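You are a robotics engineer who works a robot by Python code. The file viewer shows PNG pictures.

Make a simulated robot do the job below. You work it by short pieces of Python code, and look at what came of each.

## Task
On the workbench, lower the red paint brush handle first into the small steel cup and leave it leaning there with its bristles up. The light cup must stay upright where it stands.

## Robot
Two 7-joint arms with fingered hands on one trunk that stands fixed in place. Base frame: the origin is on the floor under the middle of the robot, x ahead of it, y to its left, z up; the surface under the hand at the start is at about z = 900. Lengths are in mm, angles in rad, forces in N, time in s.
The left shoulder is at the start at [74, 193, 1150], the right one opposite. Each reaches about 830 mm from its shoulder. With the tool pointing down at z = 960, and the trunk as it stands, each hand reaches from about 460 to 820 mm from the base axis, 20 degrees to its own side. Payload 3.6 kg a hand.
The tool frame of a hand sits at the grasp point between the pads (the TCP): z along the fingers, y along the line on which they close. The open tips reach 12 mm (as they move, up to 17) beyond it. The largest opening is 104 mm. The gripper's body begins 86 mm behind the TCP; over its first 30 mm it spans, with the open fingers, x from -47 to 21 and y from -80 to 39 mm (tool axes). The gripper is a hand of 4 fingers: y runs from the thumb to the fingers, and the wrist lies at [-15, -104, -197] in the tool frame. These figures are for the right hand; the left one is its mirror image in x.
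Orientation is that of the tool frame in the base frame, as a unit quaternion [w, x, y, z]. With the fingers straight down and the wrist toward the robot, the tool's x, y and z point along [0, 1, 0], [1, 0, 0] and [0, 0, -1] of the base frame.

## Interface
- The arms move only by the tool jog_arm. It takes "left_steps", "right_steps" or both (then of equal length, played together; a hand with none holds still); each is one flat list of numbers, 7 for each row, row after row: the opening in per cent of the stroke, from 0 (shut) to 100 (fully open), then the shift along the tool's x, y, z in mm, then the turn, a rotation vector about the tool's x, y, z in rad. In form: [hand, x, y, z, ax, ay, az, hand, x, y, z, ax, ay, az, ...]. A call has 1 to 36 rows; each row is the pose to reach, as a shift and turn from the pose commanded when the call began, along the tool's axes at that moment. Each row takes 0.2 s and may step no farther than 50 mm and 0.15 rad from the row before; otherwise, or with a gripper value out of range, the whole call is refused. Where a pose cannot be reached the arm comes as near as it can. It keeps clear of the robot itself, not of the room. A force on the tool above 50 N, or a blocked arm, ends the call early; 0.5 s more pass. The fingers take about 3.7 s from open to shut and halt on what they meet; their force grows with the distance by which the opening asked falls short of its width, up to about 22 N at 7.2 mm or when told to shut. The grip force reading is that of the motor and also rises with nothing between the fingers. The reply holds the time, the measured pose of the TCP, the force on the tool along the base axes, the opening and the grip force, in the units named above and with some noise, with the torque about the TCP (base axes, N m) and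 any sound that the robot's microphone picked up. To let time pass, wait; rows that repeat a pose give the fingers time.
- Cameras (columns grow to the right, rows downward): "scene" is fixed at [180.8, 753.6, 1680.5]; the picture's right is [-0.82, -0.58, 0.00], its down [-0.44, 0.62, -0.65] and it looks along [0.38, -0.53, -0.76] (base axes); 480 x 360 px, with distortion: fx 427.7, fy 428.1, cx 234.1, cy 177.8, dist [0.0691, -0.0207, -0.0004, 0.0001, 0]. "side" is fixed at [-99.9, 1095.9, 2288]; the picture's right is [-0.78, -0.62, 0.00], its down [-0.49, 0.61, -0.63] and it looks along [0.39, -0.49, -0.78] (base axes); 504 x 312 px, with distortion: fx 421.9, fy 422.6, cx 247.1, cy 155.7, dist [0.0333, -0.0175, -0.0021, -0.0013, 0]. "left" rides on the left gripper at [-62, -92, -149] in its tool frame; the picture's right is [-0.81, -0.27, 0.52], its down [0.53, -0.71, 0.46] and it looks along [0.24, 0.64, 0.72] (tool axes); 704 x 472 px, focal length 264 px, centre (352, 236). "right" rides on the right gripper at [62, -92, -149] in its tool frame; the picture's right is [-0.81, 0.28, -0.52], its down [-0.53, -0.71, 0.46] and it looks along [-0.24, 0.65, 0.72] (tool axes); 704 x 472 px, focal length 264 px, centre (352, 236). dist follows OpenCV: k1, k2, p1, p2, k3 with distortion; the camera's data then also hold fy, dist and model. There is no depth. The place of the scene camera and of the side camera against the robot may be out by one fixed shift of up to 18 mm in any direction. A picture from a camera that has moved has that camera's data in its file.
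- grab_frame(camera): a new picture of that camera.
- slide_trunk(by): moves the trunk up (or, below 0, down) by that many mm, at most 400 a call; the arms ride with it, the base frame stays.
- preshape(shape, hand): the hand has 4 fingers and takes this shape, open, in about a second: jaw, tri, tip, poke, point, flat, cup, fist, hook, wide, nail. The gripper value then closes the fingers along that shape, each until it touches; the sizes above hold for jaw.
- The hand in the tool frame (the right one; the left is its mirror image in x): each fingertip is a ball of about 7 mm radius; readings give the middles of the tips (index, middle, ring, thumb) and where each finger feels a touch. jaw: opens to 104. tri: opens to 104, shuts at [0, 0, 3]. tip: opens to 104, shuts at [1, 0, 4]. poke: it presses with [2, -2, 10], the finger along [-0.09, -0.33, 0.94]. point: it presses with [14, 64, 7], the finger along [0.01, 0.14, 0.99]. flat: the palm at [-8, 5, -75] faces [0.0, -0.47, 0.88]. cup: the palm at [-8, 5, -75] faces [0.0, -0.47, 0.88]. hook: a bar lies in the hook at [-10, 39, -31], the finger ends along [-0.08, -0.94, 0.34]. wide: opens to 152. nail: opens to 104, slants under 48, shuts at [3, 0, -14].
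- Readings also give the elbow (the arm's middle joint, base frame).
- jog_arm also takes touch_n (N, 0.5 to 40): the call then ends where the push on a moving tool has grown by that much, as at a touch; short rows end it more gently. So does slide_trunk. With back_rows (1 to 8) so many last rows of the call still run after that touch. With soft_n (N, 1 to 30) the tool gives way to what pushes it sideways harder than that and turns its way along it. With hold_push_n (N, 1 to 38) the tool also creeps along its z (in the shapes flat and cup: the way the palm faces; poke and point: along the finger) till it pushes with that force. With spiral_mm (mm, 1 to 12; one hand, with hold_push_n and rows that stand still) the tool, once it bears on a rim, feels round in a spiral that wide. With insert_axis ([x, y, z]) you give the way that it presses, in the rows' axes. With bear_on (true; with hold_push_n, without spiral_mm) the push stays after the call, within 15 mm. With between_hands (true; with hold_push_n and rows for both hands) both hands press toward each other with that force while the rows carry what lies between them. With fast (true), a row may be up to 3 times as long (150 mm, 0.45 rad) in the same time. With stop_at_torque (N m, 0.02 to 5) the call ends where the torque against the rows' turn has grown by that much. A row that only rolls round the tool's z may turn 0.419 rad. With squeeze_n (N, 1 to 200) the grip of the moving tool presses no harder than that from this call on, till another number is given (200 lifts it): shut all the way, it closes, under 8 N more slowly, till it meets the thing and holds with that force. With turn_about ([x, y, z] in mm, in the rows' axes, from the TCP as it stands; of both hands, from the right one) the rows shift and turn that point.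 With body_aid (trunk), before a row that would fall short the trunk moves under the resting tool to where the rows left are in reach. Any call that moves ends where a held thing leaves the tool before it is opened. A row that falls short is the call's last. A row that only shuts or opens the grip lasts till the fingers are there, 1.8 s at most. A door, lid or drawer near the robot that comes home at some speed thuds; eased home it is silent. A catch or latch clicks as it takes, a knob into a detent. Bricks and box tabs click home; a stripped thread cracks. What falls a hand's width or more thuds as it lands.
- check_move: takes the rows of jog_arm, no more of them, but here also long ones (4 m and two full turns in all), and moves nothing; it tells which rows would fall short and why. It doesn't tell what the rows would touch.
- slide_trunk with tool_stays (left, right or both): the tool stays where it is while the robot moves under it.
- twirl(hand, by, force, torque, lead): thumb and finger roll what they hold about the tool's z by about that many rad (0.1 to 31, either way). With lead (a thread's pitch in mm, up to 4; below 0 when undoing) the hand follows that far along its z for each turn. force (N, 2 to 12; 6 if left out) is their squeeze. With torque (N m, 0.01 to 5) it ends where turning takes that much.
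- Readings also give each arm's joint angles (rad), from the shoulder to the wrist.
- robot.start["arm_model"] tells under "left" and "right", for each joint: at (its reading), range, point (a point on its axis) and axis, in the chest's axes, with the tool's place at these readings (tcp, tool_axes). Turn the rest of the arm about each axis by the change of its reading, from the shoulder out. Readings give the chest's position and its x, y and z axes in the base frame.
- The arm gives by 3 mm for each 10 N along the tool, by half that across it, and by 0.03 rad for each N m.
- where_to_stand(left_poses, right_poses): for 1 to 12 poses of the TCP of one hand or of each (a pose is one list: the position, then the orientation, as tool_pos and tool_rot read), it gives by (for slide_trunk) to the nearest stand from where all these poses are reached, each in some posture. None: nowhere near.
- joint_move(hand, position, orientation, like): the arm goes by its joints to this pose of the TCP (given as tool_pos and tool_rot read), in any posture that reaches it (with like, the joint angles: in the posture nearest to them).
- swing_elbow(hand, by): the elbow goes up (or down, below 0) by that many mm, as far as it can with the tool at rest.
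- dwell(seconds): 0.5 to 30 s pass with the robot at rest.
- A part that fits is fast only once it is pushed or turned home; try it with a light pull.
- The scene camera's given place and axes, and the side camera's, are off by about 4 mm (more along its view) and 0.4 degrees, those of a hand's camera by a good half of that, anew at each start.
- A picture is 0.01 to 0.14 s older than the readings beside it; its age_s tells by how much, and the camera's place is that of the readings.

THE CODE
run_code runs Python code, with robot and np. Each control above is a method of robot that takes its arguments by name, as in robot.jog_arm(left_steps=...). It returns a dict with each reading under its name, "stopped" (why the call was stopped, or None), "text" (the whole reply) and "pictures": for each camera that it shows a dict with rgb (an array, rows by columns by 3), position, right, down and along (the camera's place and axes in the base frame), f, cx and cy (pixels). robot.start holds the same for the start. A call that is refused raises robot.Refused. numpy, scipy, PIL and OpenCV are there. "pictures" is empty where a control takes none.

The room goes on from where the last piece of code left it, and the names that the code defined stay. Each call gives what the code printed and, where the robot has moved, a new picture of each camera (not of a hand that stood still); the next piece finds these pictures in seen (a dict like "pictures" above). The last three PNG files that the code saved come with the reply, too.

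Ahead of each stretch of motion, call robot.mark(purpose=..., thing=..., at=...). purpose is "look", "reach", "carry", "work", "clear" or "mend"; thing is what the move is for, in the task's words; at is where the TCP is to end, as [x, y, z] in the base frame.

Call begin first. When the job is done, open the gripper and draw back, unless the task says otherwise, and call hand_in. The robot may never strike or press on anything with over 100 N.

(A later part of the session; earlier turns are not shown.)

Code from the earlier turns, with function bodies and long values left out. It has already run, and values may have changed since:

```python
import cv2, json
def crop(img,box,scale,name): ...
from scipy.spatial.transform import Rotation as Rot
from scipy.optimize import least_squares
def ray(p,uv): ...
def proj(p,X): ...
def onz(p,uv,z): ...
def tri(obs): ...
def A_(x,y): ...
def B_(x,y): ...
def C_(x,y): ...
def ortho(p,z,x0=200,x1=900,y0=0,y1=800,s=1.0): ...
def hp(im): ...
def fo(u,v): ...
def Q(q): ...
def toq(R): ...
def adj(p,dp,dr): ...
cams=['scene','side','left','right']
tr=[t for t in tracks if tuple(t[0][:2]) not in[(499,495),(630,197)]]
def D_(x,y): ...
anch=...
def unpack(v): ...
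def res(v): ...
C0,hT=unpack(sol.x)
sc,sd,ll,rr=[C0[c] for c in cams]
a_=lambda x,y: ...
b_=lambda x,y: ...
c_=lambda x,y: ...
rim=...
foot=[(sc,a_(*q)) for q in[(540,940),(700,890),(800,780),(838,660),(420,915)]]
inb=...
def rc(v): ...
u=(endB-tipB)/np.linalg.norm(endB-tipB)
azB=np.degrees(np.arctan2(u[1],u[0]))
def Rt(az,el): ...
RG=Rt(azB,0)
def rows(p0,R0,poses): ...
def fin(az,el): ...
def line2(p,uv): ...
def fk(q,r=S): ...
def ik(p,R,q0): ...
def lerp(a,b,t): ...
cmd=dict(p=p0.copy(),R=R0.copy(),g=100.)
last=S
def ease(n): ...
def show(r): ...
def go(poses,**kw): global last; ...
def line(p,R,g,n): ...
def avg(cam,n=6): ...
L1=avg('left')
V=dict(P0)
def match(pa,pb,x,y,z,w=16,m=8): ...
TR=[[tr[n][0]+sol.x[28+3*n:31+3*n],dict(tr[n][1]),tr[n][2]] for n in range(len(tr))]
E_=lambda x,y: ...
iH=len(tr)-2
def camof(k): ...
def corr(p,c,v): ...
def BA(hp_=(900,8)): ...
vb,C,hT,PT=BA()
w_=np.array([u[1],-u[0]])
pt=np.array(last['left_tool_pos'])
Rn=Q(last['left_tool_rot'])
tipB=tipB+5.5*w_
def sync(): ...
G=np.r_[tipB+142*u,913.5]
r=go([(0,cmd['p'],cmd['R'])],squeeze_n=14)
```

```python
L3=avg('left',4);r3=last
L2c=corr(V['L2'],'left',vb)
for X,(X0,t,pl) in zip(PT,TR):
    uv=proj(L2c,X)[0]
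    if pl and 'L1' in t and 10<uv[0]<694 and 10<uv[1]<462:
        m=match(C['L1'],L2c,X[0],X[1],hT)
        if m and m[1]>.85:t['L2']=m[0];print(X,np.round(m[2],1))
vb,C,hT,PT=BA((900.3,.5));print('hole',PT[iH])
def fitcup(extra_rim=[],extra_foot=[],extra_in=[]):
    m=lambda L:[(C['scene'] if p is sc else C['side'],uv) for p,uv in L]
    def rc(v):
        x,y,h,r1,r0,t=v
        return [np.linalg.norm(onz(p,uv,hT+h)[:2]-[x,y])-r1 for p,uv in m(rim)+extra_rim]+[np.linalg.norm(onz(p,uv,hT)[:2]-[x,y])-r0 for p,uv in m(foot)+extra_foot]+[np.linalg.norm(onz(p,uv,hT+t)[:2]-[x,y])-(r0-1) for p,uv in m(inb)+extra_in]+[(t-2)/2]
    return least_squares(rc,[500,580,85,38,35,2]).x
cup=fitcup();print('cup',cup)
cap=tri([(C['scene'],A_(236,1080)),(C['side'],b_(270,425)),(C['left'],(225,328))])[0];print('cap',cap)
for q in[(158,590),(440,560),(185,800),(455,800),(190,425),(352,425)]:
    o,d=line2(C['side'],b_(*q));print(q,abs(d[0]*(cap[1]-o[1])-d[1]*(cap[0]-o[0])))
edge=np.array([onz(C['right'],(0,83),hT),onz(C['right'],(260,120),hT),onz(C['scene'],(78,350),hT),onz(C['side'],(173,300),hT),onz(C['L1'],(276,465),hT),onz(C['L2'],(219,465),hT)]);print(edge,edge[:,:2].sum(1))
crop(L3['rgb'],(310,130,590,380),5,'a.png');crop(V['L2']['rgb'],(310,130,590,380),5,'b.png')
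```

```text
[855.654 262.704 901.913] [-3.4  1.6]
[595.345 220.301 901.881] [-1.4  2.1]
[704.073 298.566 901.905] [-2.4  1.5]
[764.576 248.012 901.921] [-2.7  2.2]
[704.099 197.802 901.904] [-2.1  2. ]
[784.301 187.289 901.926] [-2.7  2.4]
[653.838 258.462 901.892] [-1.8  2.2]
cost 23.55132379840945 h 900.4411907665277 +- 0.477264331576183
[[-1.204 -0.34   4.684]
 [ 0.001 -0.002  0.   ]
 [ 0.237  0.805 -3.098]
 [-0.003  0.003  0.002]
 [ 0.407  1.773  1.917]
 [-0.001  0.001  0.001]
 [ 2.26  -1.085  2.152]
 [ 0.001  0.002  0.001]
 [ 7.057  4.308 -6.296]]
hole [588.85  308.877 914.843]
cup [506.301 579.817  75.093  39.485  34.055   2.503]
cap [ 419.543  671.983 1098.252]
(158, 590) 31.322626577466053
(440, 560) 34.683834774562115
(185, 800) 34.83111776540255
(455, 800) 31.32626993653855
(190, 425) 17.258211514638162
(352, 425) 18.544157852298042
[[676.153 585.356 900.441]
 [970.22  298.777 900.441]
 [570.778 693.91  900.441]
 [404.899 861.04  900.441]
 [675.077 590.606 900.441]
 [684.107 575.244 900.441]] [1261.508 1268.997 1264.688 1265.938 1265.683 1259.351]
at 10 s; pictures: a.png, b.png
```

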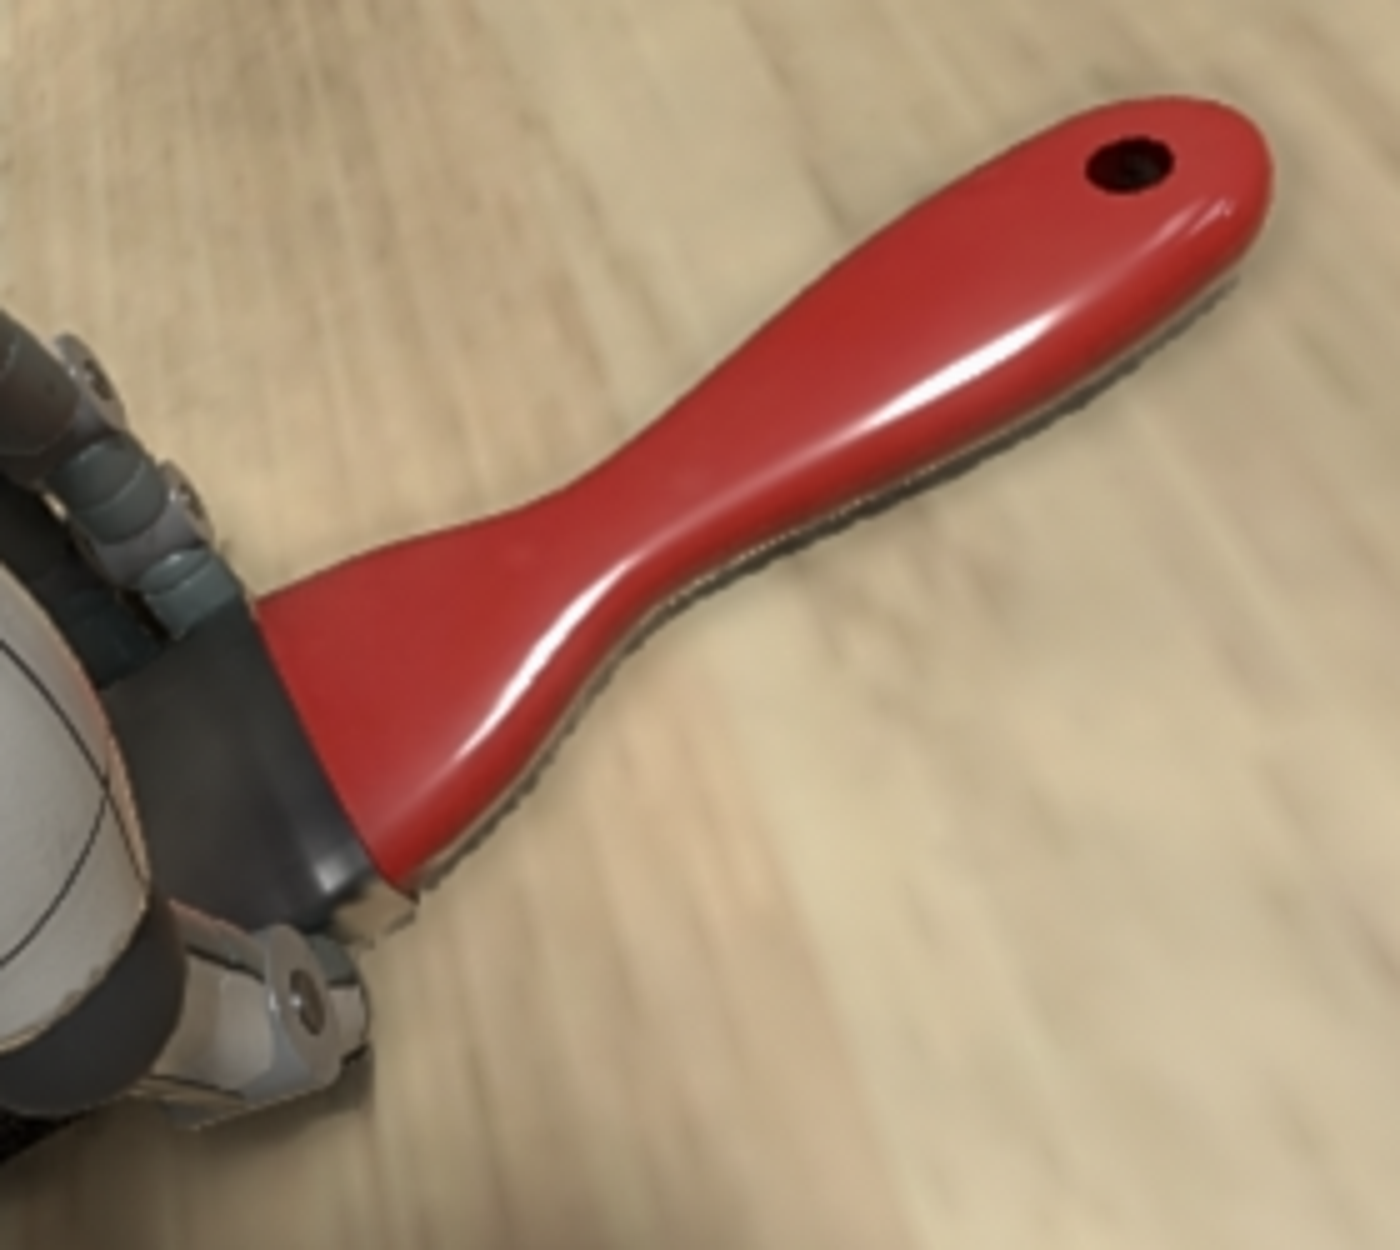

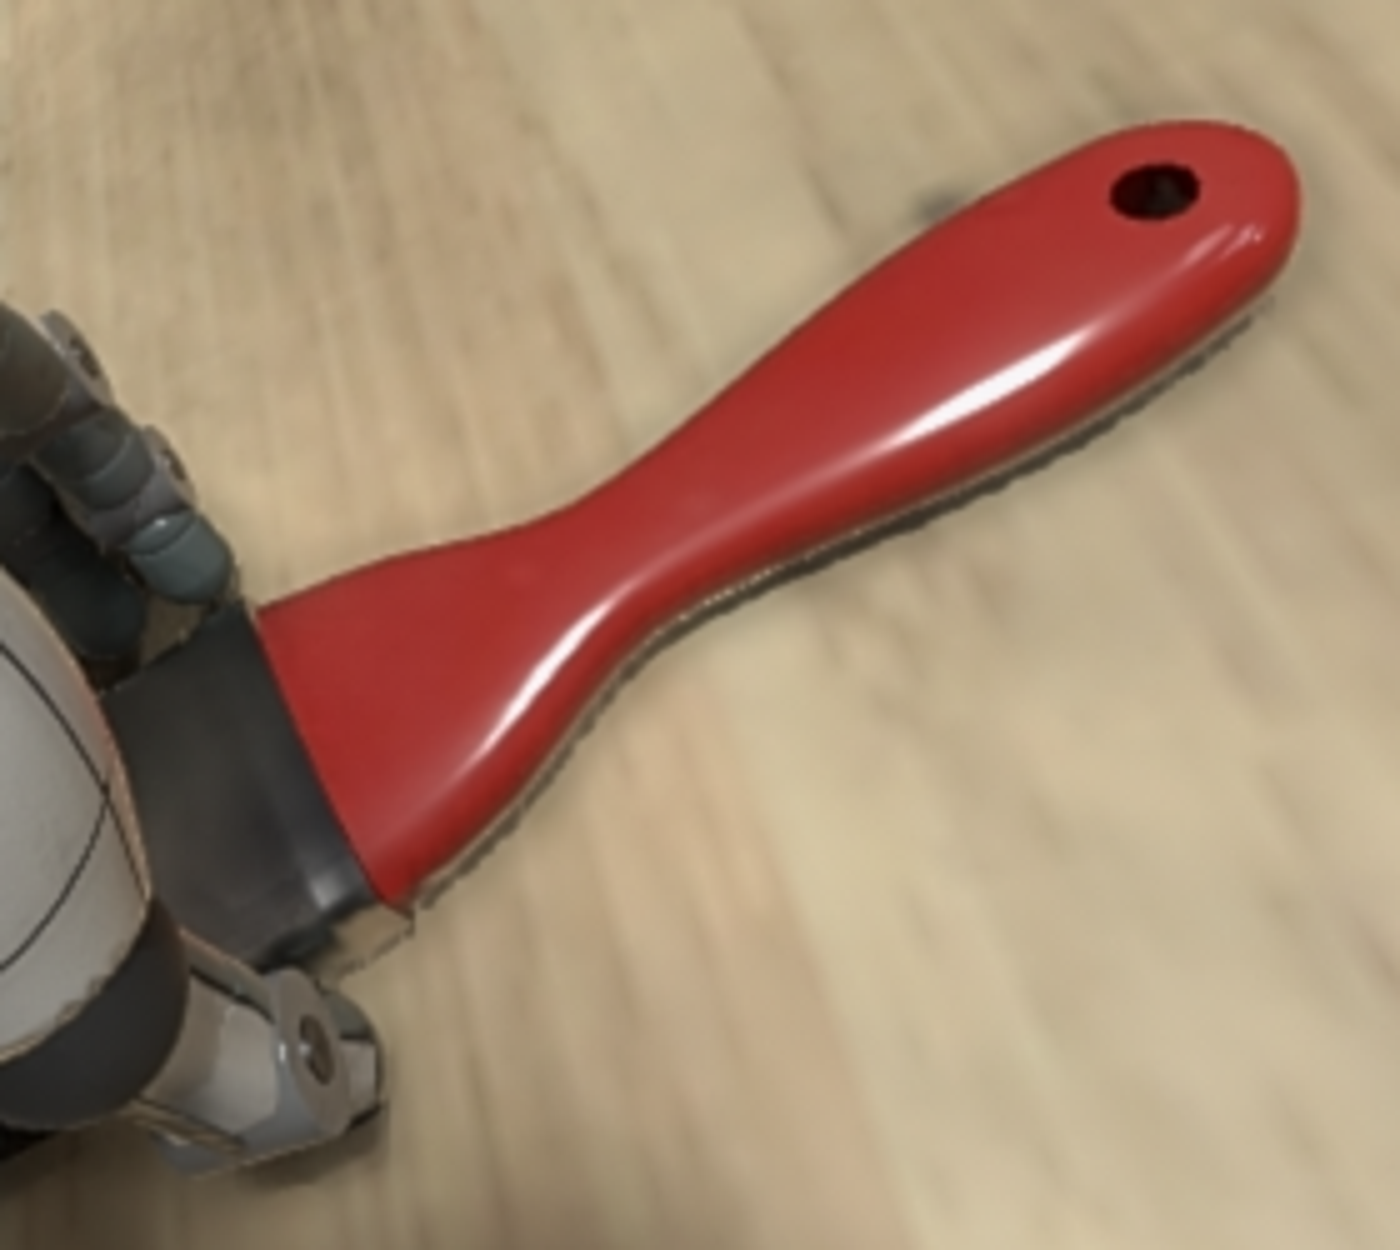

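```python
from scipy.interpolate import PchipInterpolator as Pch
def redpts(p,box,step=3,sc_=4):
    im=cv2.resize(p['rgb'][box[1]:box[3],box[0]:box[2]],None,fx=sc_,fy=sc_,interpolation=cv2.INTER_CUBIC).astype(float)
    m=((im[...,0]>1.62*im[...,1])&(im[...,0]>55)).astype(np.uint8)
    cs,_=cv2.findContours(m,cv2.RETR_EXTERNAL,cv2.CHAIN_APPROX_NONE);c=max(cs,key=cv2.contourArea)[::step*sc_,0]
    return (c+.5)/sc_-.5+np.array(box[:2])
KS=np.array([0,14,32,50,66,80,92,104,116,130.]);KT=np.array([0,35,80,130.])
def Fimp(Xb,shape):
    W,T,n=shape;s=np.clip(Xb[...,0],0,130);w=Pch(KS,W)(s);t=Pch(KT,T)(s)
    return np.sqrt(((abs(Xb[...,1])/w)**n+(abs(Xb[...,2])/t)**n)**(2/n)+(np.maximum(0,14-Xb[...,0])/14)**2)-1
def rays(p,uvs): return np.array(p['position']),np.array([ray(p,q)[1] for q in uvs])
def silres(od,pb,Rb,shape,ret_s=False):
    o=Rb.T@(od[0]-pb);D=od[1]@Rb
    t0=-(o[1]*D[:,1]*.3+o[2]*D[:,2])/(.3*D[:,1]**2+D[:,2]**2)
    X=o+D[:,None,:]*(t0[:,None]+np.arange(-30,30,.5))[...,None];F=Fimp(X,shape)
    if ret_s:return X[np.arange(len(X)),F.argmin(1),0]
    return F.min(1)*11
RB0=Rt(azB,0);pB0=np.r_[tipB,hT+7]
shape=(np.array([11,12,14,13,10,8.5,11,18,23,24.5]),np.array([7,7,6,6.]),2.6)
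obs=[]
for k,box,st in[('L1',(380,200,560,335),4),('L2',(350,140,580,325),5),('right',(75,145,155,230),3),('scene',(150,190,218,230),2),('left',(352,203,410,230),2)]:
    od=rays(C[k],redpts(C[k],box,st));s_=silres(od,pB0,RB0,shape,True);obs.append((od[0],od[1][s_<120]))
F_=lambda x,y:(310+x/5-.5,130+y/5-.5)
def un(v): return np.r_[v[0],v[1],hT+v[14]],Rt(v[2],0),(v[3:13],v[13:17],v[17]),np.array([v[18],0,-v[19]])
v0=np.r_[tipB,azB,shape[0],shape[1],2.6,14,7]
def f(v):
    pb,Rb,sh,ho=un(v)
    return np.concatenate([silres(o,pb,Rb,sh)*k for o,k in zip(obs,[1,1,.7,.5,.5])]+[(v-v0)[3:18]*.3]+[(proj(C[k],pb+Rb@ho)[0]-q)*2 for k,q in[('L1',E_(1092,165)),('L2',F_(1154,191)),('right',C_(630,746))]])
s=least_squares(f,v0,loss='soft_l1');pB0,RB0,shape,hole=un(s.x);print(s.x,np.std(s.fun))
def toolof(r): return np.array(r['left_tool_pos']),Q(r['left_tool_rot'])
def fitpose(views,pb,Rb,r,holes=[],pr=(3,.08)):
    pt,Rn=toolof(r);ob=[]
    for p,uv,k in views:
        od=rays(p,uv);s_=silres(od,pb,Rb,shape,True);ob.append(((od[0],od[1][s_<120]),k))
    piv=np.array([145,0,0.])
    def un(v):
        R=Rb@Rot.from_rotvec(v[3:]).as_matrix();return pb+Rb@(piv+v[:3])-R@piv,R
    def f(v):
        p,R=un(v)
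        return np.concatenate([silres(o,p,R,shape)*k for o,k in ob]+[(proj(c,p+R@hole)[0]-q)*2 for c,q in holes]+[v[:3]/pr[0],v[3:]/pr[1]])
    s=least_squares(f,np.zeros(6),loss='soft_l1',x_scale=[1,1,1,.01,.01,.01]);p,R=un(s.x)
    print('rms',np.std(s.fun),'tip in tool',Rn.T@(p-pt),'grip pt',Rn.T@(p+R@piv-pt),'rot deg',np.degrees(Rot.from_matrix(Rn.T@R).as_rotvec()))
    return p,R
L3c=corr(L3,'left',vb)
pB,RB=fitpose([(L3c,redpts(L3c,(350,140,580,325),4),1)],pB0,RB0,r3,[(L3c,F_(1129,165))],(1,.08))
pt,Rn=toolof(r3);pH,RH=Rn.T@(pB-pt),Rn.T@RB
```

```text
[581.789 297.062  58.919  11.174  13.283  14.886  13.374  10.779   9.301
  11.272  16.684  21.108  24.178   6.908   7.83    6.393   5.683   2.624
  13.884   6.337] 0.24563314311387355
rms 0.11258353097504642 tip in tool [-144.716    5.046    3.608] grip pt [ 0.115 -1.914  4.315] rot deg [ 0.061 -0.281 -2.751]
at 10 s; pictures: none, as the robot has not moved
```

```python
def brushpts():
    W,T,n=shape;out=[];a=np.linspace(0,2*np.pi,32,endpoint=False)
    for s in np.r_[0.02,.2,.5,np.arange(1,130,1.)]:
        k=np.sqrt(1-(max(0,14-s)/14)**2);w=Pch(KS,W)(s)*k;t=Pch(KT,T)(s)*k
        out.append(np.c_[np.full(32,s),w*np.sign(np.cos(a))*abs(np.cos(a))**(2/n),t*np.sign(np.sin(a))*abs(np.sin(a))**(2/n)])
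    out.append(np.array([(s,y,z) for s in np.arange(130,229,7) for y in(-25.5,0,25.5) for z in(-6.5,6.5)]))
    return np.vstack(out)
BP=brushpts()
def gaps(pb,Rb):
    X=pb+BP@Rb.T;z=X[:,2]-hT;rr_=np.linalg.norm(X[:,:2]-cup[:2],axis=1)
    ri=(cup[4]-1)+(cup[3]-cup[4])*np.clip(z/cup[2],0,1)
    g=np.where(z<=cup[2],ri-rr_,np.hypot(ri-rr_,z-cup[2]))
    lowp=BP[:,0]<35
    return np.array([z.min()-cup[5],g[lowp].min(),g[~lowp].min()])
def bpose(az,el,off,z):
    a=np.radians(az);return np.r_[cup[:2]+off*np.array([np.cos(a),np.sin(a)]),z],Rt(az,el)
s=least_squares(lambda v:gaps(*bpose(85,*v))-[0,0,.3],[53,-28,904],diff_step=[1e-2,1e-2,1e-4]);rest=s.x;print(rest,s.fun)
def tool4(pb,Rb): R=Rb@RH.T;return pb-R@pH,R
def dbottle(X):
    X=np.atleast_2d(X);r=np.linalg.norm(X[:,:2]-cap[:2],axis=1);z=X[:,2]
    return np.minimum(np.hypot(np.maximum(r-34,0),np.maximum(z-1062,0)),np.hypot(np.maximum(r-18,0),np.maximum(z-1099,0)))
dwall=lambda X:(1262-np.atleast_2d(X)[:,:2].sum(1))/2**.5
def box(a,b): return np.array([(x,y,z) for x in np.linspace(a[0],b[0],6) for y in np.linspace(a[1],b[1],10) for z in np.linspace(a[2],b[2],8)])
parts=dict(thumb=(np.linspace([0,-43,3],[0,-50,-40],6),11),thbase=(np.linspace([0,-50,-40],[0,-58,-100],6),21),fing=(box([-20,25,-90],[45,66,10]),0),body=(box([-21,-80,-116],[47,39,-86]),0),cam=(np.array([[-62,-92,-149.]]),30),wrist=(np.linspace([15,-60,-135],[15,-104,-197],5),52))
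def clear(p,R,q=None):
    o={k:(round(dbottle(p+v@R.T).min()-rad),round(dwall(p+v@R.T).min()-rad)) for k,(v,rad) in parts.items()}
    X=p+R@pH+BP@(R@RH).T;o['brush']=(round(dbottle(X).min()),round(dwall(X).min()))
    if q is not None:
        J=fk(q)[2];X=np.linspace(J[4],J[5],12);o['fore']=(round(dbottle(X).min()-58),round(dwall(X).min()-58))
    return o
qf=np.array([0.289,2.1,-0.266,1.682,0.747,-0.574,0.592])
for az in(65,75,85,90,95,100,110):
    for el,off in((rest[0],rest[1]),(62,-18)):
        p,R=tool4(*bpose(az,el,off,rest[2]));q,e=ik(p,R,qf);print(az,round(el),p,clear(p,R,q),q[4:])
```

```text
[ 49.095 -32.159 903.88 ] [-0. -0.  0.]
65 49 [ 533.118  632.827 1016.125] {'thumb': (26, 68), 'thbase': (16, 91), 'fing': (110, 12), 'body': (30, 88), 'cam': (76, 212), 'wrist': (31, 122), 'brush': (58, 1), 'fore': (65, 174)} [ 0.683 -0.033  0.509]
65 62 [ 527.53   620.845 1033.733] {'thumb': (30, 81), 'thbase': (23, 109), 'fing': (110, 31), 'body': (53, 118), 'cam': (97, 232), 'wrist': (54, 153), 'brush': (58, 27), 'fore': (97, 213)} [ 0.346 -0.376  0.458]
75 49 [ 523.505  636.679 1016.125] {'thumb': (21, 79), 'thbase': (15, 101), 'fing': (100, 8), 'body': (35, 83), 'cam': (95, 220), 'wrist': (42, 128), 'brush': (48, 6), 'fore': (82, 184)} [ 0.777 -0.267  0.493]
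75 62 [ 520.083  623.908 1033.733] {'thumb': (24, 91), 'thbase': (26, 117), 'fing': (101, 25), 'body': (65, 111), 'cam': (116, 238), 'wrist': (66, 157), 'brush': (48, 30), 'fore': (114, 220)} [ 0.399 -0.591  0.551]
85 49 [ 513.37   638.802 1016.125] {'thumb': (12, 91), 'thbase': (16, 111), 'fing': (88, 7), 'body': (44, 79), 'cam': (112, 224), 'wrist': (52, 133), 'brush': (35, 14), 'fore': (98, 191)} [ 0.813 -0.496  0.537]
85 62 [ 512.218  625.632 1033.733] {'thumb': (19, 102), 'thbase': (31, 125), 'fing': (90, 22), 'body': (77, 104), 'cam': (133, 240), 'wrist': (78, 159), 'brush': (36, 35), 'fore': (130, 223)} [ 0.485 -0.774  0.655]
90 49 [ 508.202  639.194 1016.125] {'thumb': (9, 98), 'thbase': (18, 116), 'fing': (81, 8), 'body': (49, 77), 'cam': (120, 225), 'wrist': (56, 135), 'brush': (27, 20), 'fore': (106, 193)} [ 0.829 -0.594  0.583]
90 62 [ 508.202  625.973 1033.733] {'thumb': (17, 107), 'thbase': (34, 129), 'fing': (83, 22), 'body': (83, 100), 'cam': (141, 240), 'wrist': (84, 159), 'brush': (30, 39), 'fore': (137, 223)} [ 0.544 -0.849  0.712]
95 49 [ 503.02   639.134 1016.125] {'thumb': (7, 104), 'thbase': (20, 121), 'fing': (74, 10), 'body': (55, 76), 'cam': (127, 224), 'wrist': (61, 137), 'brush': (19, 26), 'fore': (113, 194)} [ 0.852 -0.682  0.635]
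95 62 [ 504.172  625.963 1033.733] {'thumb': (17, 113), 'thbase': (38, 133), 'fing': (76, 23), 'body': (90, 97), 'cam': (148, 238), 'wrist': (89, 158), 'brush': (24, 44), 'fore': (145, 221)} [ 0.614 -0.912  0.766]
100 49 [ 497.863  638.622 1016.125] {'thumb': (6, 111), 'thbase': (23, 125), 'fing': (65, 13), 'body': (62, 76), 'cam': (134, 223), 'wrist': (66, 137), 'brush': (10, 33), 'fore': (121, 194)} [ 0.886 -0.759  0.687]
100 62 [ 500.159  625.602 1033.733] {'thumb': (18, 118), 'thbase': (41, 136), 'fing': (69, 24), 'body': (96, 94), 'cam': (156, 235), 'wrist': (94, 157), 'brush': (20, 49), 'fore': (152, 218)} [ 0.695 -0.966  0.812]
110 49 [ 487.78   636.263 1016.125] {'thumb': (9, 124), 'thbase': (31, 134), 'fing': (48, 21), 'body': (73, 75), 'cam': (148, 217), 'wrist': (75, 138), 'brush': (0, 50), 'fore': (134, 191)} [ 0.983 -0.893  0.782]
110 62 [ 492.302  623.84  1033.733] {'thumb': (22, 130), 'thbase': (49, 142), 'fing': (55, 29), 'body': (105, 89), 'cam': (169, 226), 'wrist': (104, 152), 'brush': (14, 61), 'fore': (164, 209)} [ 0.876 -1.055  0.874]
at 10 s; pictures: none, as the robot has not moved
```

```python
parts['fing']=(np.vstack([np.linspace([x,36,2],[x,52,-35],5) for x in(-8,12,32)]+[np.linspace([x,52,-35],[x,35,-85],5) for x in(-10,12,34)]),13)
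AZ=82
sync();pa,Ra=cmd['p'],cmd['R']
pe,Re=tool4(*bpose(AZ,62,-16,1003))
B=[pa,pa+[-5,0,130],pe+[30,-45,45],pe]
poses=[];q=np.array(last['left_joint angles'])
for t in ease(26):
    p=(1-t)**3*B[0]+3*t*(1-t)**2*B[1]+3*t*t*(1-t)*B[2]+t**3*B[3]
    k=np.clip((t-.06)/.94,0,1);k=k*k*(3-2*k)*.5+.5*k**1.3
    R=lerp((pa,Ra),(pe,Re),k)[1];poses.append((0,p,R));q,e=ik(p,R,q)
    c=clear(p,R,q);X=p+R@pH+BP@(R@RH).T
    dst=np.hypot(np.maximum(np.linalg.norm(X[:,:2]-[488,460],axis=1)-17,0),np.maximum(X[:,2]-980,0)).min()
    print(p.round(),'tip',(p+R@pH).round(),q.round(2),round(e,1),min(v[0] for v in c.values()),min(v[1] for v in c.values()),round(dst))
print(max(np.linalg.norm(Rot.from_matrix(a[2].T@b[2]).as_rotvec()) for a,b in zip(poses,poses[1:])))
print(robot.check_move(left_steps=rows(pa,Ra,poses+[(0,*tool4(*bpose(AZ,58,-22,912))),(0,*tool4(*bpose(AZ,*rest)))]))['text'])
```

```text
[658. 420. 914.] tip [585. 295. 910.] [-0.91  2.32  0.97  0.7   2.58 -0.92 -1.02] 0.0 136 44 128
[658. 420. 918.] tip [585. 295. 914.] [-0.9   2.32  0.96  0.7   2.58 -0.92 -1.02] 0.0 137 44 127
[657. 420. 925.] tip [584. 295. 921.] [-0.88  2.32  0.96  0.71  2.57 -0.93 -1.01] 0.0 138 44 127
[656. 421. 935.] tip [583. 296. 931.] [-0.86  2.31  0.95  0.72  2.56 -0.94 -0.99] 0.0 141 44 126
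[655. 423. 947.] tip [582. 298. 942.] [-0.82  2.3   0.93  0.74  2.54 -0.95 -0.97] 0.0 143 44 123
[652. 427. 962.] tip [580. 302. 954.] [-0.77  2.28  0.91  0.79  2.51 -0.94 -0.94] 0.0 145 43 120
[648. 432. 978.] tip [577. 306. 966.] [-0.7   2.26  0.88  0.84  2.46 -0.93 -0.9 ] 0.0 149 42 115
[642. 440. 996.] tip [573. 314. 978.] [-0.62  2.23  0.84  0.91  2.4  -0.92 -0.85] 0.0 154 40 108
[ 636.  449. 1015.] tip [569. 323. 990.] [-0.53  2.21  0.79  0.98  2.33 -0.9  -0.79] 0.0 161 38 103
[ 627.  461. 1034.] tip [ 564.  335. 1000.] [-0.43  2.18  0.73  1.06  2.23 -0.88 -0.72] 0.0 169 36 100
[ 618.  475. 1053.] tip [ 558.  350. 1009.] [-0.32  2.15  0.67  1.14  2.13 -0.87 -0.65] 0.0 179 34 91
[ 607.  490. 1071.] tip [ 552.  368. 1017.] [-0.22  2.13  0.6   1.22  2.01 -0.86 -0.58] 0.0 174 32 82
[ 596.  507. 1088.] tip [ 545.  388. 1022.] [-0.11  2.11  0.54  1.29  1.88 -0.85 -0.51] 0.0 158 30 73
[ 584.  524. 1104.] tip [ 539.  410. 1026.] [-0.01  2.08  0.47  1.36  1.75 -0.85 -0.43] 0.0 143 29 63
[ 573.  540. 1116.] tip [ 533.  432. 1028.] [ 0.08  2.06  0.41  1.43  1.61 -0.85 -0.36] 0.0 129 28 56
[ 562.  556. 1126.] tip [ 528.  455. 1029.] [ 0.16  2.03  0.36  1.49  1.47 -0.86 -0.3 ] 0.0 117 28 52
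[ 552.  571. 1134.] tip [ 523.  476. 1029.] [ 0.24  2.    0.31  1.54  1.34 -0.88 -0.25] 0.0 103 28 52
[ 543.  584. 1139.] tip [ 518.  496. 1027.] [ 0.3   1.96  0.27  1.58  1.22 -0.9  -0.21] 0.0 91 28 55
[ 536.  596. 1141.] tip [ 514.  514. 1024.] [ 0.35  1.93  0.23  1.62  1.11 -0.92 -0.18] 0.0 80 29 61
[ 530.  605. 1142.] tip [ 511.  528. 1020.] [ 0.4   1.89  0.2   1.65  1.02 -0.94 -0.15] 0.0 71 30 68
[ 525.  613. 1141.] tip [ 509.  540. 1016.] [ 0.44  1.86  0.17  1.68  0.94 -0.95 -0.14] 0.0 64 30 75
[ 521.  618. 1139.] tip [ 507.  549. 1012.] [ 0.47  1.83  0.14  1.7   0.88 -0.97 -0.13] 0.0 58 31 80
[ 518.  622. 1137.] tip [ 506.  556. 1009.] [ 0.5   1.8   0.12  1.71  0.83 -0.98 -0.13] 0.0 53 31 85
[ 516.  625. 1135.] tip [ 505.  561. 1006.] [ 0.52  1.78  0.1   1.72  0.79 -0.98 -0.12] 0.0 49 31 88
[ 515.  627. 1133.] tip [ 504.  563. 1004.] [ 0.54  1.77  0.09  1.72  0.77 -0.99 -0.12] 0.0 47 32 89
[ 515.  627. 1133.] tip [ 504.  564. 1003.] [ 0.54  1.77  0.09  1.73  0.77 -0.99 -0.12] 0.0 46 32 90
0.09331917599771185
every row is in reach
left fingertips at the last pose, as now bent (base frame): [[542.0, 633.0, 1006.0], [545.0, 644.0, 1018.0], [546.0, 652.0, 1034.0], [483.0, 646.0, 1012.0]]
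at 10 s; pictures: scene, side
```

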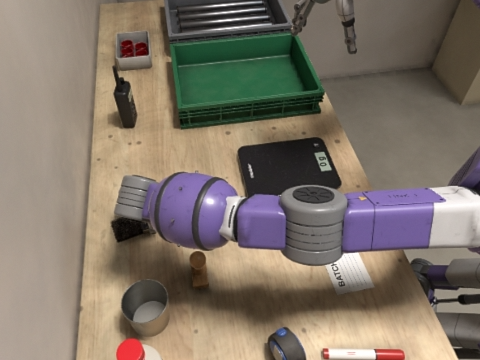

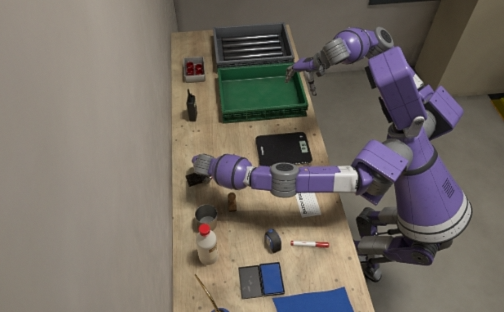

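```python
robot.mark(purpose='carry',thing='red paint brush',at=list(map(float,tool4(*bpose(AZ,*rest))[0])))
r=go(poses);show(r);print(pe,toq(Re))
```

```text
stopped stopped in row 13 (left hand): the held thing left the tool; the commanded pose is now the measured one t 13.0
  left_tool_pos [603.1, 496.4, 1075.1]
  left_tool_rot [-0.129, 0.829, 0.526, 0.143]
  left_contact_force [0.4, -0.1, -0.1]
  left_moment [-0.04, 0.0, -0.01]
  left_opening 17.8
  left_grip_force 0.0
  left_shape jaw
  left_fingertips [[-5.8, 15.6, 5.1], [11.1, 16.6, 4.6], [27.2, 19.1, 0.1], [0.0, -16.0, 3.5]]
  left_joint angles [-0.202, 2.112, 0.607, 1.232, 1.96, -0.859, -0.559]
  left_elbow [208.2, 452.5, 1264.0]
  left joints allow a turn about the tool's z of [0.698, -2.443]
  chest position [56.7, 0.2, 1159.5]
[ 514.886  627.24  1132.853] [np.float64(-0.3481591014632211), np.float64(0.6594513022720649), np.float64(0.5456230946164802), np.float64(0.38236717775083096)]
at 13 s; pictures: scene, left, side
```

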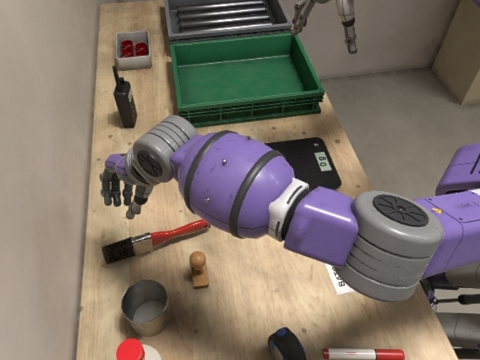

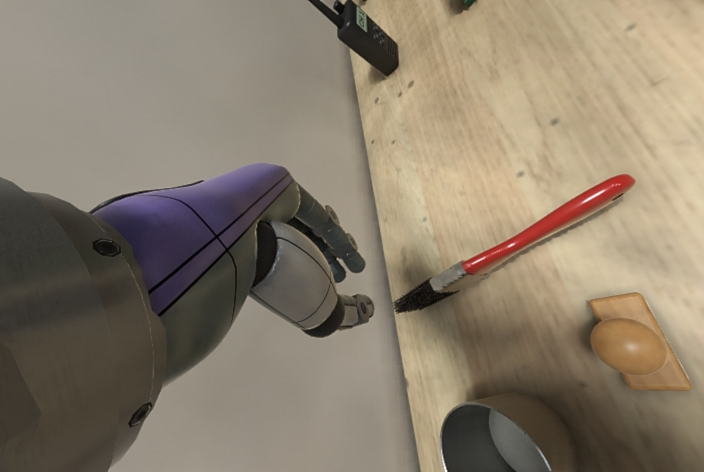

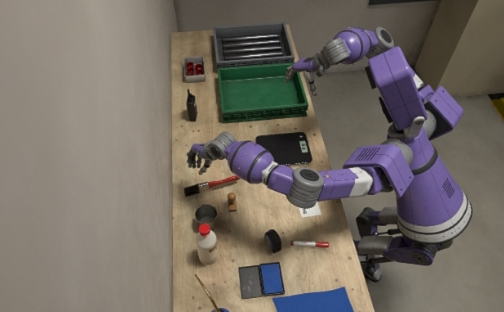

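```python
print(last['text']);r4=last
g=robot.grab_frame(camera='left');print(g['text'])
L4=avg('left',4);S4=avg('scene',4);R4=avg('right',4);D4=avg('side',4)
crop(L4['rgb'],(380,160,704,472),4,'a.png');crop(S4['rgb'],(90,200,230,345),8,'b.png');crop(R4['rgb'],(0,90,160,250),6,'c.png')
```

```text
time: 13.0
left_tool_pos: [603.1, 496.4, 1075.1]
left_tool_rot: [-0.129, 0.829, 0.526, 0.143]
left_contact_force: [0.4, -0.1, -0.1]
left_moment: [-0.04, 0.0, -0.01]
left_opening: 17.8
left_grip_force: 0.0
left_shape: jaw
left_fingertips: [[-5.8, 15.6, 5.1], [11.1, 16.6, 4.6], [27.2, 19.1, 0.1], [0.0, -16.0, 3.5]]
left_joint angles: [-0.202, 2.112, 0.607, 1.232, 1.96, -0.859, -0.559]
left_elbow: [208.2, 452.5, 1264.0]
right_tool_pos: [480.7, 55.7, 1222.1]
right_tool_rot: [0.0, 0.707, 0.707, 0.0]
right_contact_force: [0.1, 0.5, -1.0]
right_moment: [0.03, 0.01, 0.01]
right_opening: 103.6
right_grip_force: 0.1
right_shape: jaw
right_fingertips: [[6.1, 57.9, 2.9], [-10.9, 59.5, 4.1], [-27.2, 59.0, 0.1], [0.0, -58.5, 1.4]]
right_joint angles: [2.592, 0.192, -1.292, 1.564, -1.714, 1.82, -1.806]
right_elbow: [343.2, -224.4, 1309.5]
left joints allow a turn about the tool's z of: [0.698, -2.443]
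trunk travel left (down, up): [-384.0, 152.0]
chest position: [56.7, 0.2, 1159.5]
chest axes: [[0.8707, 0.0, -0.4918], [0.0, 1.0, 0.0001], [0.4918, 0.0, 0.8707]]
stopped in row 13 (left hand): the held thing left the tool; the commanded pose is now the measured one
taken
at 14 s; pictures: a.png, b.png, c.png
```

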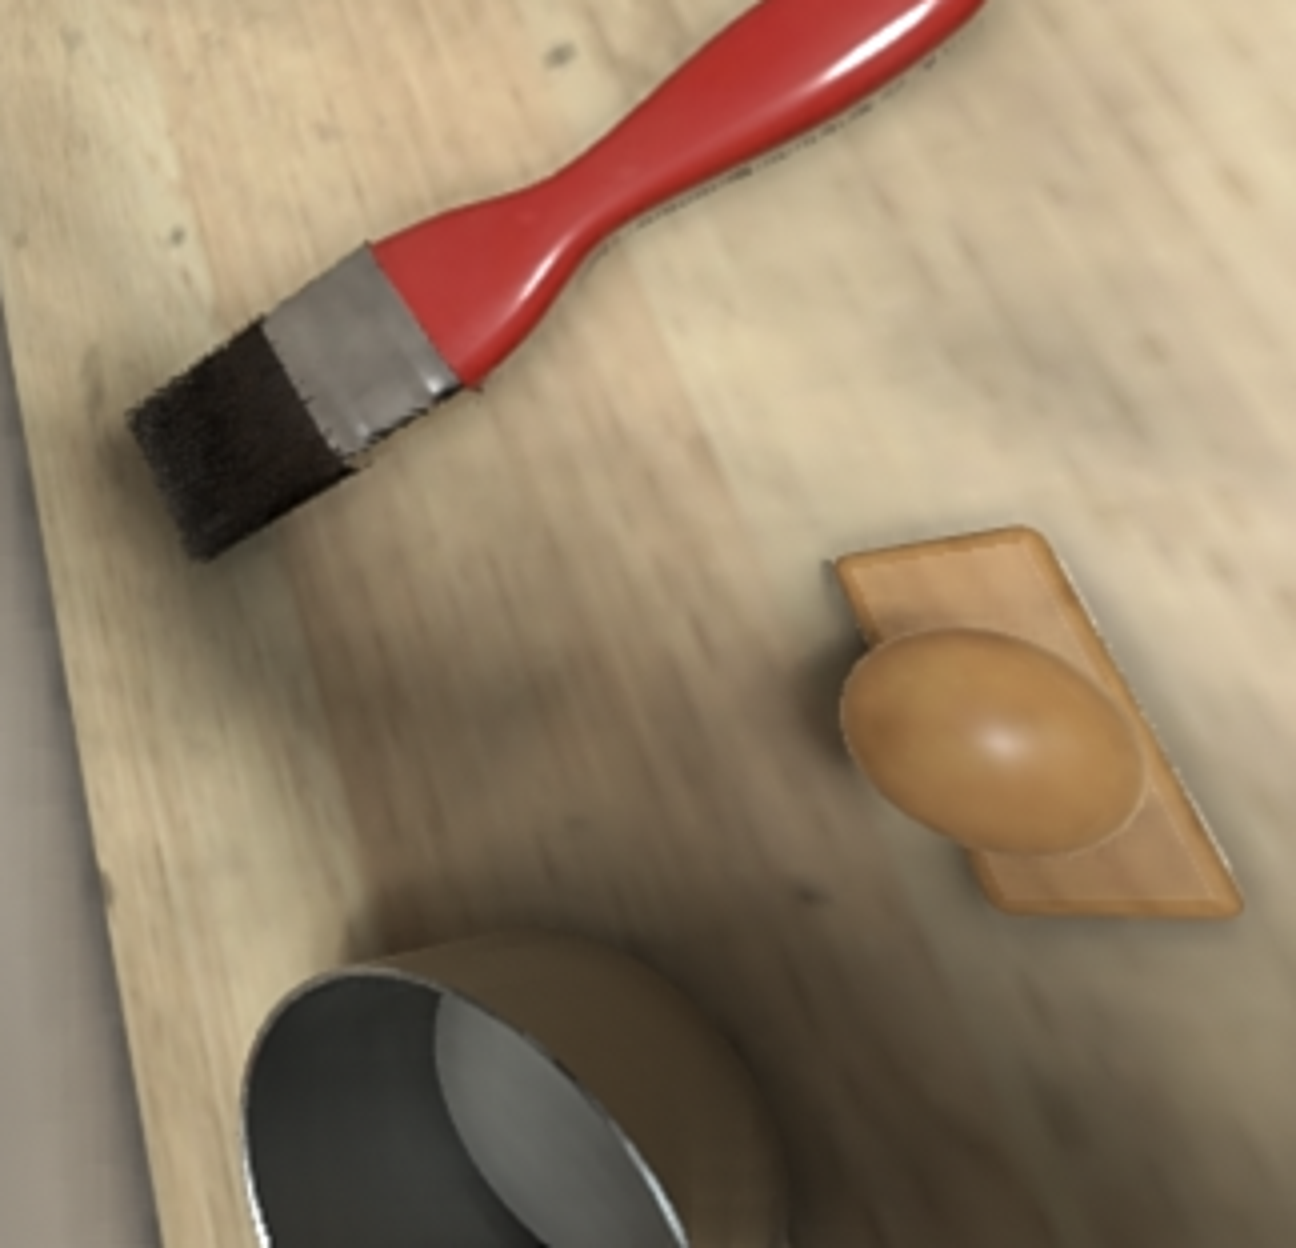

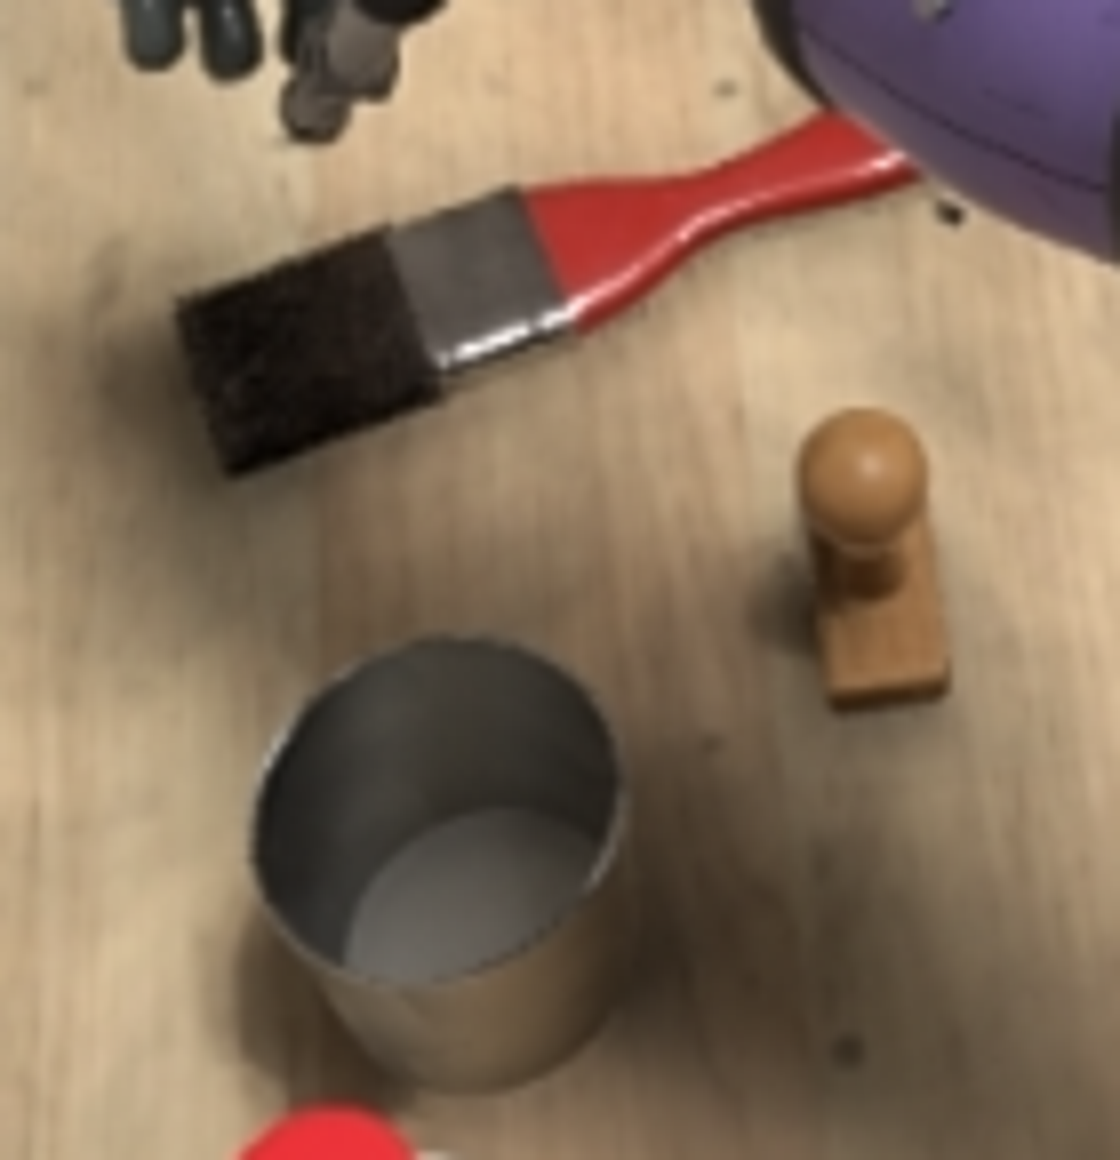

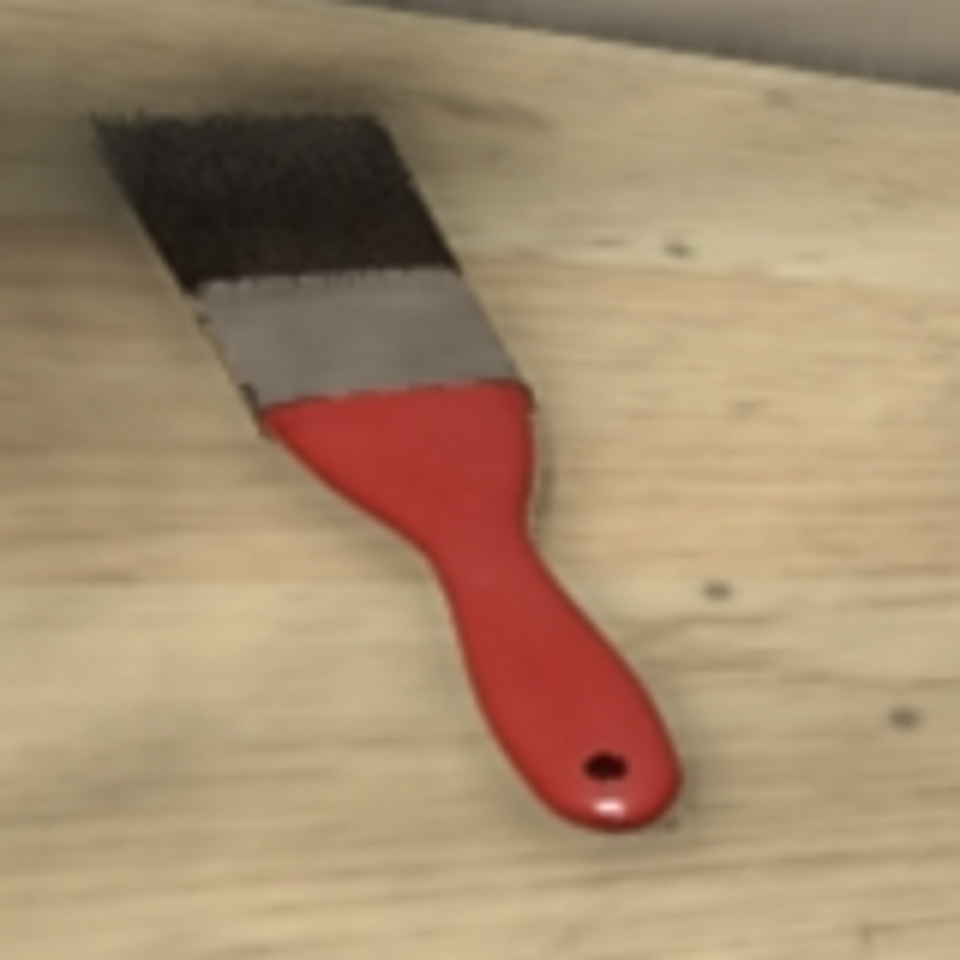

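```python
V['L4']=L4;L4c=corr(L4,'left',vb)
for X,(X0,t,pl) in zip(PT,TR):
    uv=proj(L4c,X)[0]
    if pl and 'right' in t and (X-L4['position'])@L4['along']>0 and 10<uv[0]<694 and 10<uv[1]<462:
        m=match(C['right'],L4c,X[0],X[1],hT)
        if m and m[1]>.88:t['L4']=m[0];print(X,np.round(m[2],1))
H_=lambda x,y:(380+x/4-.5,160+y/4-.5)
TR[iH+1][1]['L4']=H_(985,737)
I_=lambda x,y:(90+x/8-.5,200+y/8-.5)
TR.append([onz(C['scene'],I_(711,743),hT),{'scene':I_(711,743),'L4':H_(808,893)},True])
vb,C,hT,PT=BA((900.3,.5))
print('scene only',fitcup())
xr=[(C['L4'],H_(*q)) for q in[(362,966),(275,1012),(241,1110),(258,1235),(480,1003),(580,1083),(640,1165),(688,1240)]]
xf=[(C['L4'],H_(*q)) for q in[(530,928),(630,955),(720,1030),(780,1140)]]
xi=[(C['L4'],H_(*q)) for q in[(442,1000),(435,1050),(455,1130),(500,1200),(540,1243)]]
cup=fitcup(xr,xf,xi);print('cup',cup)
print([round(np.linalg.norm(onz(p,uv,hT+cup[2])[:2]-cup[:2])-cup[3],1) for p,uv in xr],[round(np.linalg.norm(onz(p,uv,hT)[:2]-cup[:2])-cup[4],1) for p,uv in xf],[round(np.linalg.norm(onz(p,uv,hT+cup[5])[:2]-cup[:2])-cup[4],1) for p,uv in xi])
R4c=corr(R4,'right',vb);S4c=corr(S4,'scene',vb)
J_=lambda x,y:(x/6-.5,90+y/6-.5)
h1=onz(R4c,J_(605,766),hT+14);e1=(onz(R4c,J_(95,118),hT+8)+onz(R4c,J_(378,115),hT+8))/2
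u=(e1-h1)[:2];u/=np.linalg.norm(u);az1=np.degrees(np.arctan2(u[1],u[0]));print(h1,e1,az1)
pB,RB=fitpose([(C['L4'],redpts(C['L4'],(460,100,690,270),4),1),(R4c,redpts(R4c,(35,145,125,235),3),.7)],np.r_[h1[:2]-14*u,hT+7.8],Rt(az1,0),r4,[(R4c,J_(605,766))])
print(pB,RB)
for q,z in[((368,241),12),((480,392),3),((263,315),12),((360,470),3),((127,415),10),((203,563),4)]: print(RB.T@(onz(C['L4'],H_(*q),hT+z)-pB))
print('wall',[onz(C['L4'],H_(*q),hT)[:2].sum() for q in[(5,300),(80,750),(160,1240)]])
```

```text
[833.261 350.825 900.424] [-0.7 -0.5]
[855.874 263.246 900.442] [-1.1 -0.5]
[885.692 352.917 900.438] [-0.8 -0.6]
[704.144 299.103 900.423] [ 0.  -0.9]
[764.826 248.638 900.416] [-0.  -0.9]
[784.533 187.763 900.447] [-1.1 -0.3]
[653.985 259.044 900.375] [ 0.3 -0.5]
cost 30.063392205380175 h 900.2331166074205 +- 0.46250509431585246
[[-1.088 -0.403  4.737]
 [ 0.    -0.003  0.001]
 [ 0.226  0.836 -2.906]
 [-0.003  0.002  0.002]
 [ 0.093  2.108  2.108]
 [-0.     0.001  0.001]
 [ 2.21  -1.151  2.417]
 [ 0.001  0.002  0.001]
 [ 6.672  3.141 -6.806]]
scene only [506.395 579.447  74.946  39.474  34.053   2.371]
cup [506.729 579.115  74.285  39.639  34.301   0.81 ]
[np.float64(0.7), np.float64(0.1), np.float64(0.3), np.float64(0.8), np.float64(0.2), np.float64(0.2), np.float64(-0.5), np.float64(0.5)] [np.float64(0.0), np.float64(0.5), np.float64(0.4), np.float64(-0.1)] [np.float64(-1.9), np.float64(-1.5), np.float64(-1.1), np.float64(-1.3), np.float64(-0.9)]
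[559.906 335.365 914.233] [667.983 519.021 908.233] 59.524212067380766
rms 0.12522869945709889 tip in tool [-227.268   36.438   85.706] grip pt [-93.03   50.603 138.663] rot deg [ -3.326 -21.622   5.108]
[552.519 322.883 908.795] [[ 0.502  0.865 -0.02 ]
 [ 0.865 -0.502  0.012]
 [ 0.    -0.024 -1.   ]]
[129.602  24.583  -3.963]
[130.553 -23.873   6.185]
[166.328  25.785  -3.975]
[168.563 -24.957   6.227]
[224.304  27.49   -1.989]
[225.819 -24.636   5.244]
wall [np.float64(1265.9584393249215), np.float64(1267.0922875944975), np.float64(1268.857376256541)]
at 14 s; pictures: none, as the robot has not moved
```

```python
tipB=pB[:2].copy();azB=59.8;u=Rt(azB,0)[:2,0];RG=Rt(azB,0)
G=np.r_[tipB+147*u,912]
robot.mark(purpose='mend',thing='red paint brush',at=list(map(float,G)))
last=robot.preshape(shape='tri',hand='left');show(last)
```

```text
stopped None t 14.4
  left_tool_pos [603.1, 496.3, 1075.1]
  left_tool_rot [-0.128, 0.83, 0.524, 0.142]
  left_contact_force [1.2, -0.2, 0.8]
  left_moment [0.01, -0.04, 0.0]
  left_opening 98.4
  left_grip_force 0.0
  left_shape tri
  left_fingertips [[-8.2, 54.7, 4.0], [9.0, 57.7, 4.2], [24.0, -8.9, -51.8], [0.0, -57.3, 0.8]]
  left_joint angles [-0.204, 2.112, 0.609, 1.23, 1.963, -0.862, -0.562]
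  left_elbow [206.9, 449.9, 1264.5]
  chest position [56.9, 0.3, 1159.4]
at 14 s; pictures: scene, left, side
```

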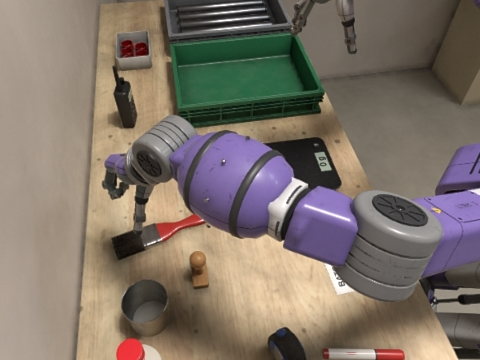

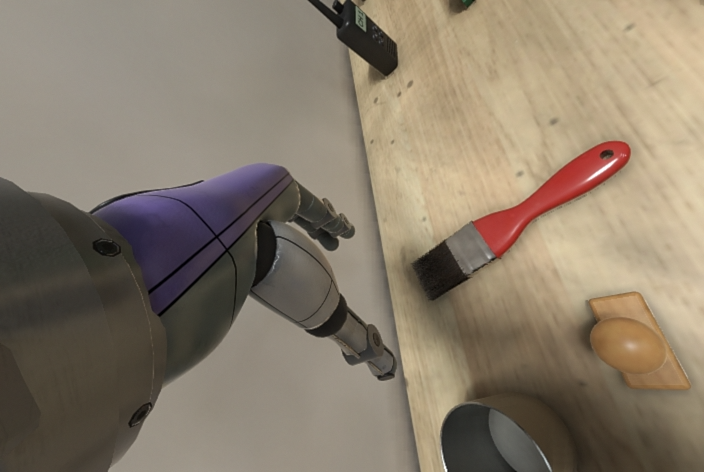

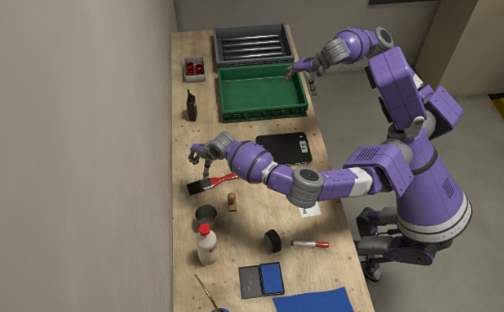

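```python
sync();pa,Ra=cmd['p'],cmd['R']
RG2=RG@Rot.from_rotvec([-.02,0,0]).as_matrix()
G=np.r_[tipB+146*u+1.0*RG[:2,1],911.5]
pe=np.r_[G[:2],917];c1=np.r_[G[:2],1010]
poses=[]
for t in ease(13):
    k=min(1,t/.8);k=k*(2-k)*.5+.5*k
    poses.append((100-40*t,(1-t)**2*pa+2*t*(1-t)*c1+t*t*pe,lerp((pa,Ra),(pe,RG2),k)[1]))
ck=robot.check_move(left_steps=rows(pa,Ra,poses))['text'];print(ck,G)
if ck.startswith('every row'):
    robot.mark(purpose='mend',thing='red paint brush',at=list(map(float,G)))
    r=go(poses);show(r)
    if not r['stopped']:
        sync();z0=cmd['p'][2];n=int(np.ceil(z0-908))
        r=go([(60,cmd['p']-[0,0,i],cmd['R']) for i in range(1,n+1)],touch_n=3);show(r)
```

```text
every row is in reach
left fingertips at the last pose, as now bent (base frame): [[671.0, 414.0, 914.0], [682.0, 428.0, 914.0], [631.0, 475.0, 968.0], [578.0, 477.0, 913.0]] [626.824 448.564 911.5  ]
stopped None t 17.5
  left_tool_pos [627.5, 448.6, 916.5]
  left_tool_rot [0.007, 0.866, 0.5, 0.007]
  left_contact_force [-0.3, 0.7, -0.3]
  left_moment [-0.03, 0.03, 0.01]
  left_opening 62.0
  left_grip_force 0.0
  left_shape tri
  left_fingertips [[-8.5, 37.3, 4.1], [9.4, 38.5, 3.9], [24.9, -7.1, -54.8], [0.7, -38.5, 2.6]]
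  left_joint angles [-0.845, 2.175, 0.941, 0.871, 2.524, -0.853, -0.986]
  left_elbow [269.4, 438.0, 1175.8]
  left joints allow a turn about the tool's z of [0.175, -0.873]
  chest position [56.9, 0.3, 1159.5]
stopped stopped in row 7 (left hand): the force on the tool changed by as much as was asked; the commanded pose now lies on the row's line, as far along as the tool got t 19.5
  left_tool_pos [627.8, 449.9, 912.5]
  left_tool_rot [0.007, 0.866, 0.5, 0.007]
  left_contact_force [0.2, 0.0, 0.2]
  left_moment [0.02, 0.0, 0.01]
  left_opening 62.3
  left_grip_force 0.0
  left_shape tri
  left_fingertips [[-8.5, 37.3, 4.1], [9.4, 38.5, 3.9], [24.9, -7.1, -54.8], [0.7, -38.5, 2.6]]
  left_touch [None, None, None, [-4.4, -44.0, 11.6]]
  left_joint angles [-0.855, 2.176, 0.944, 0.867, 2.527, -0.848, -0.991]
  left_elbow [271.9, 435.2, 1173.2]
  left joints allow a turn about the tool's z of [0.175, -0.873]
  chest position [56.8, 0.3, 1159.4]
at 19 s; pictures: scene, left, side
```

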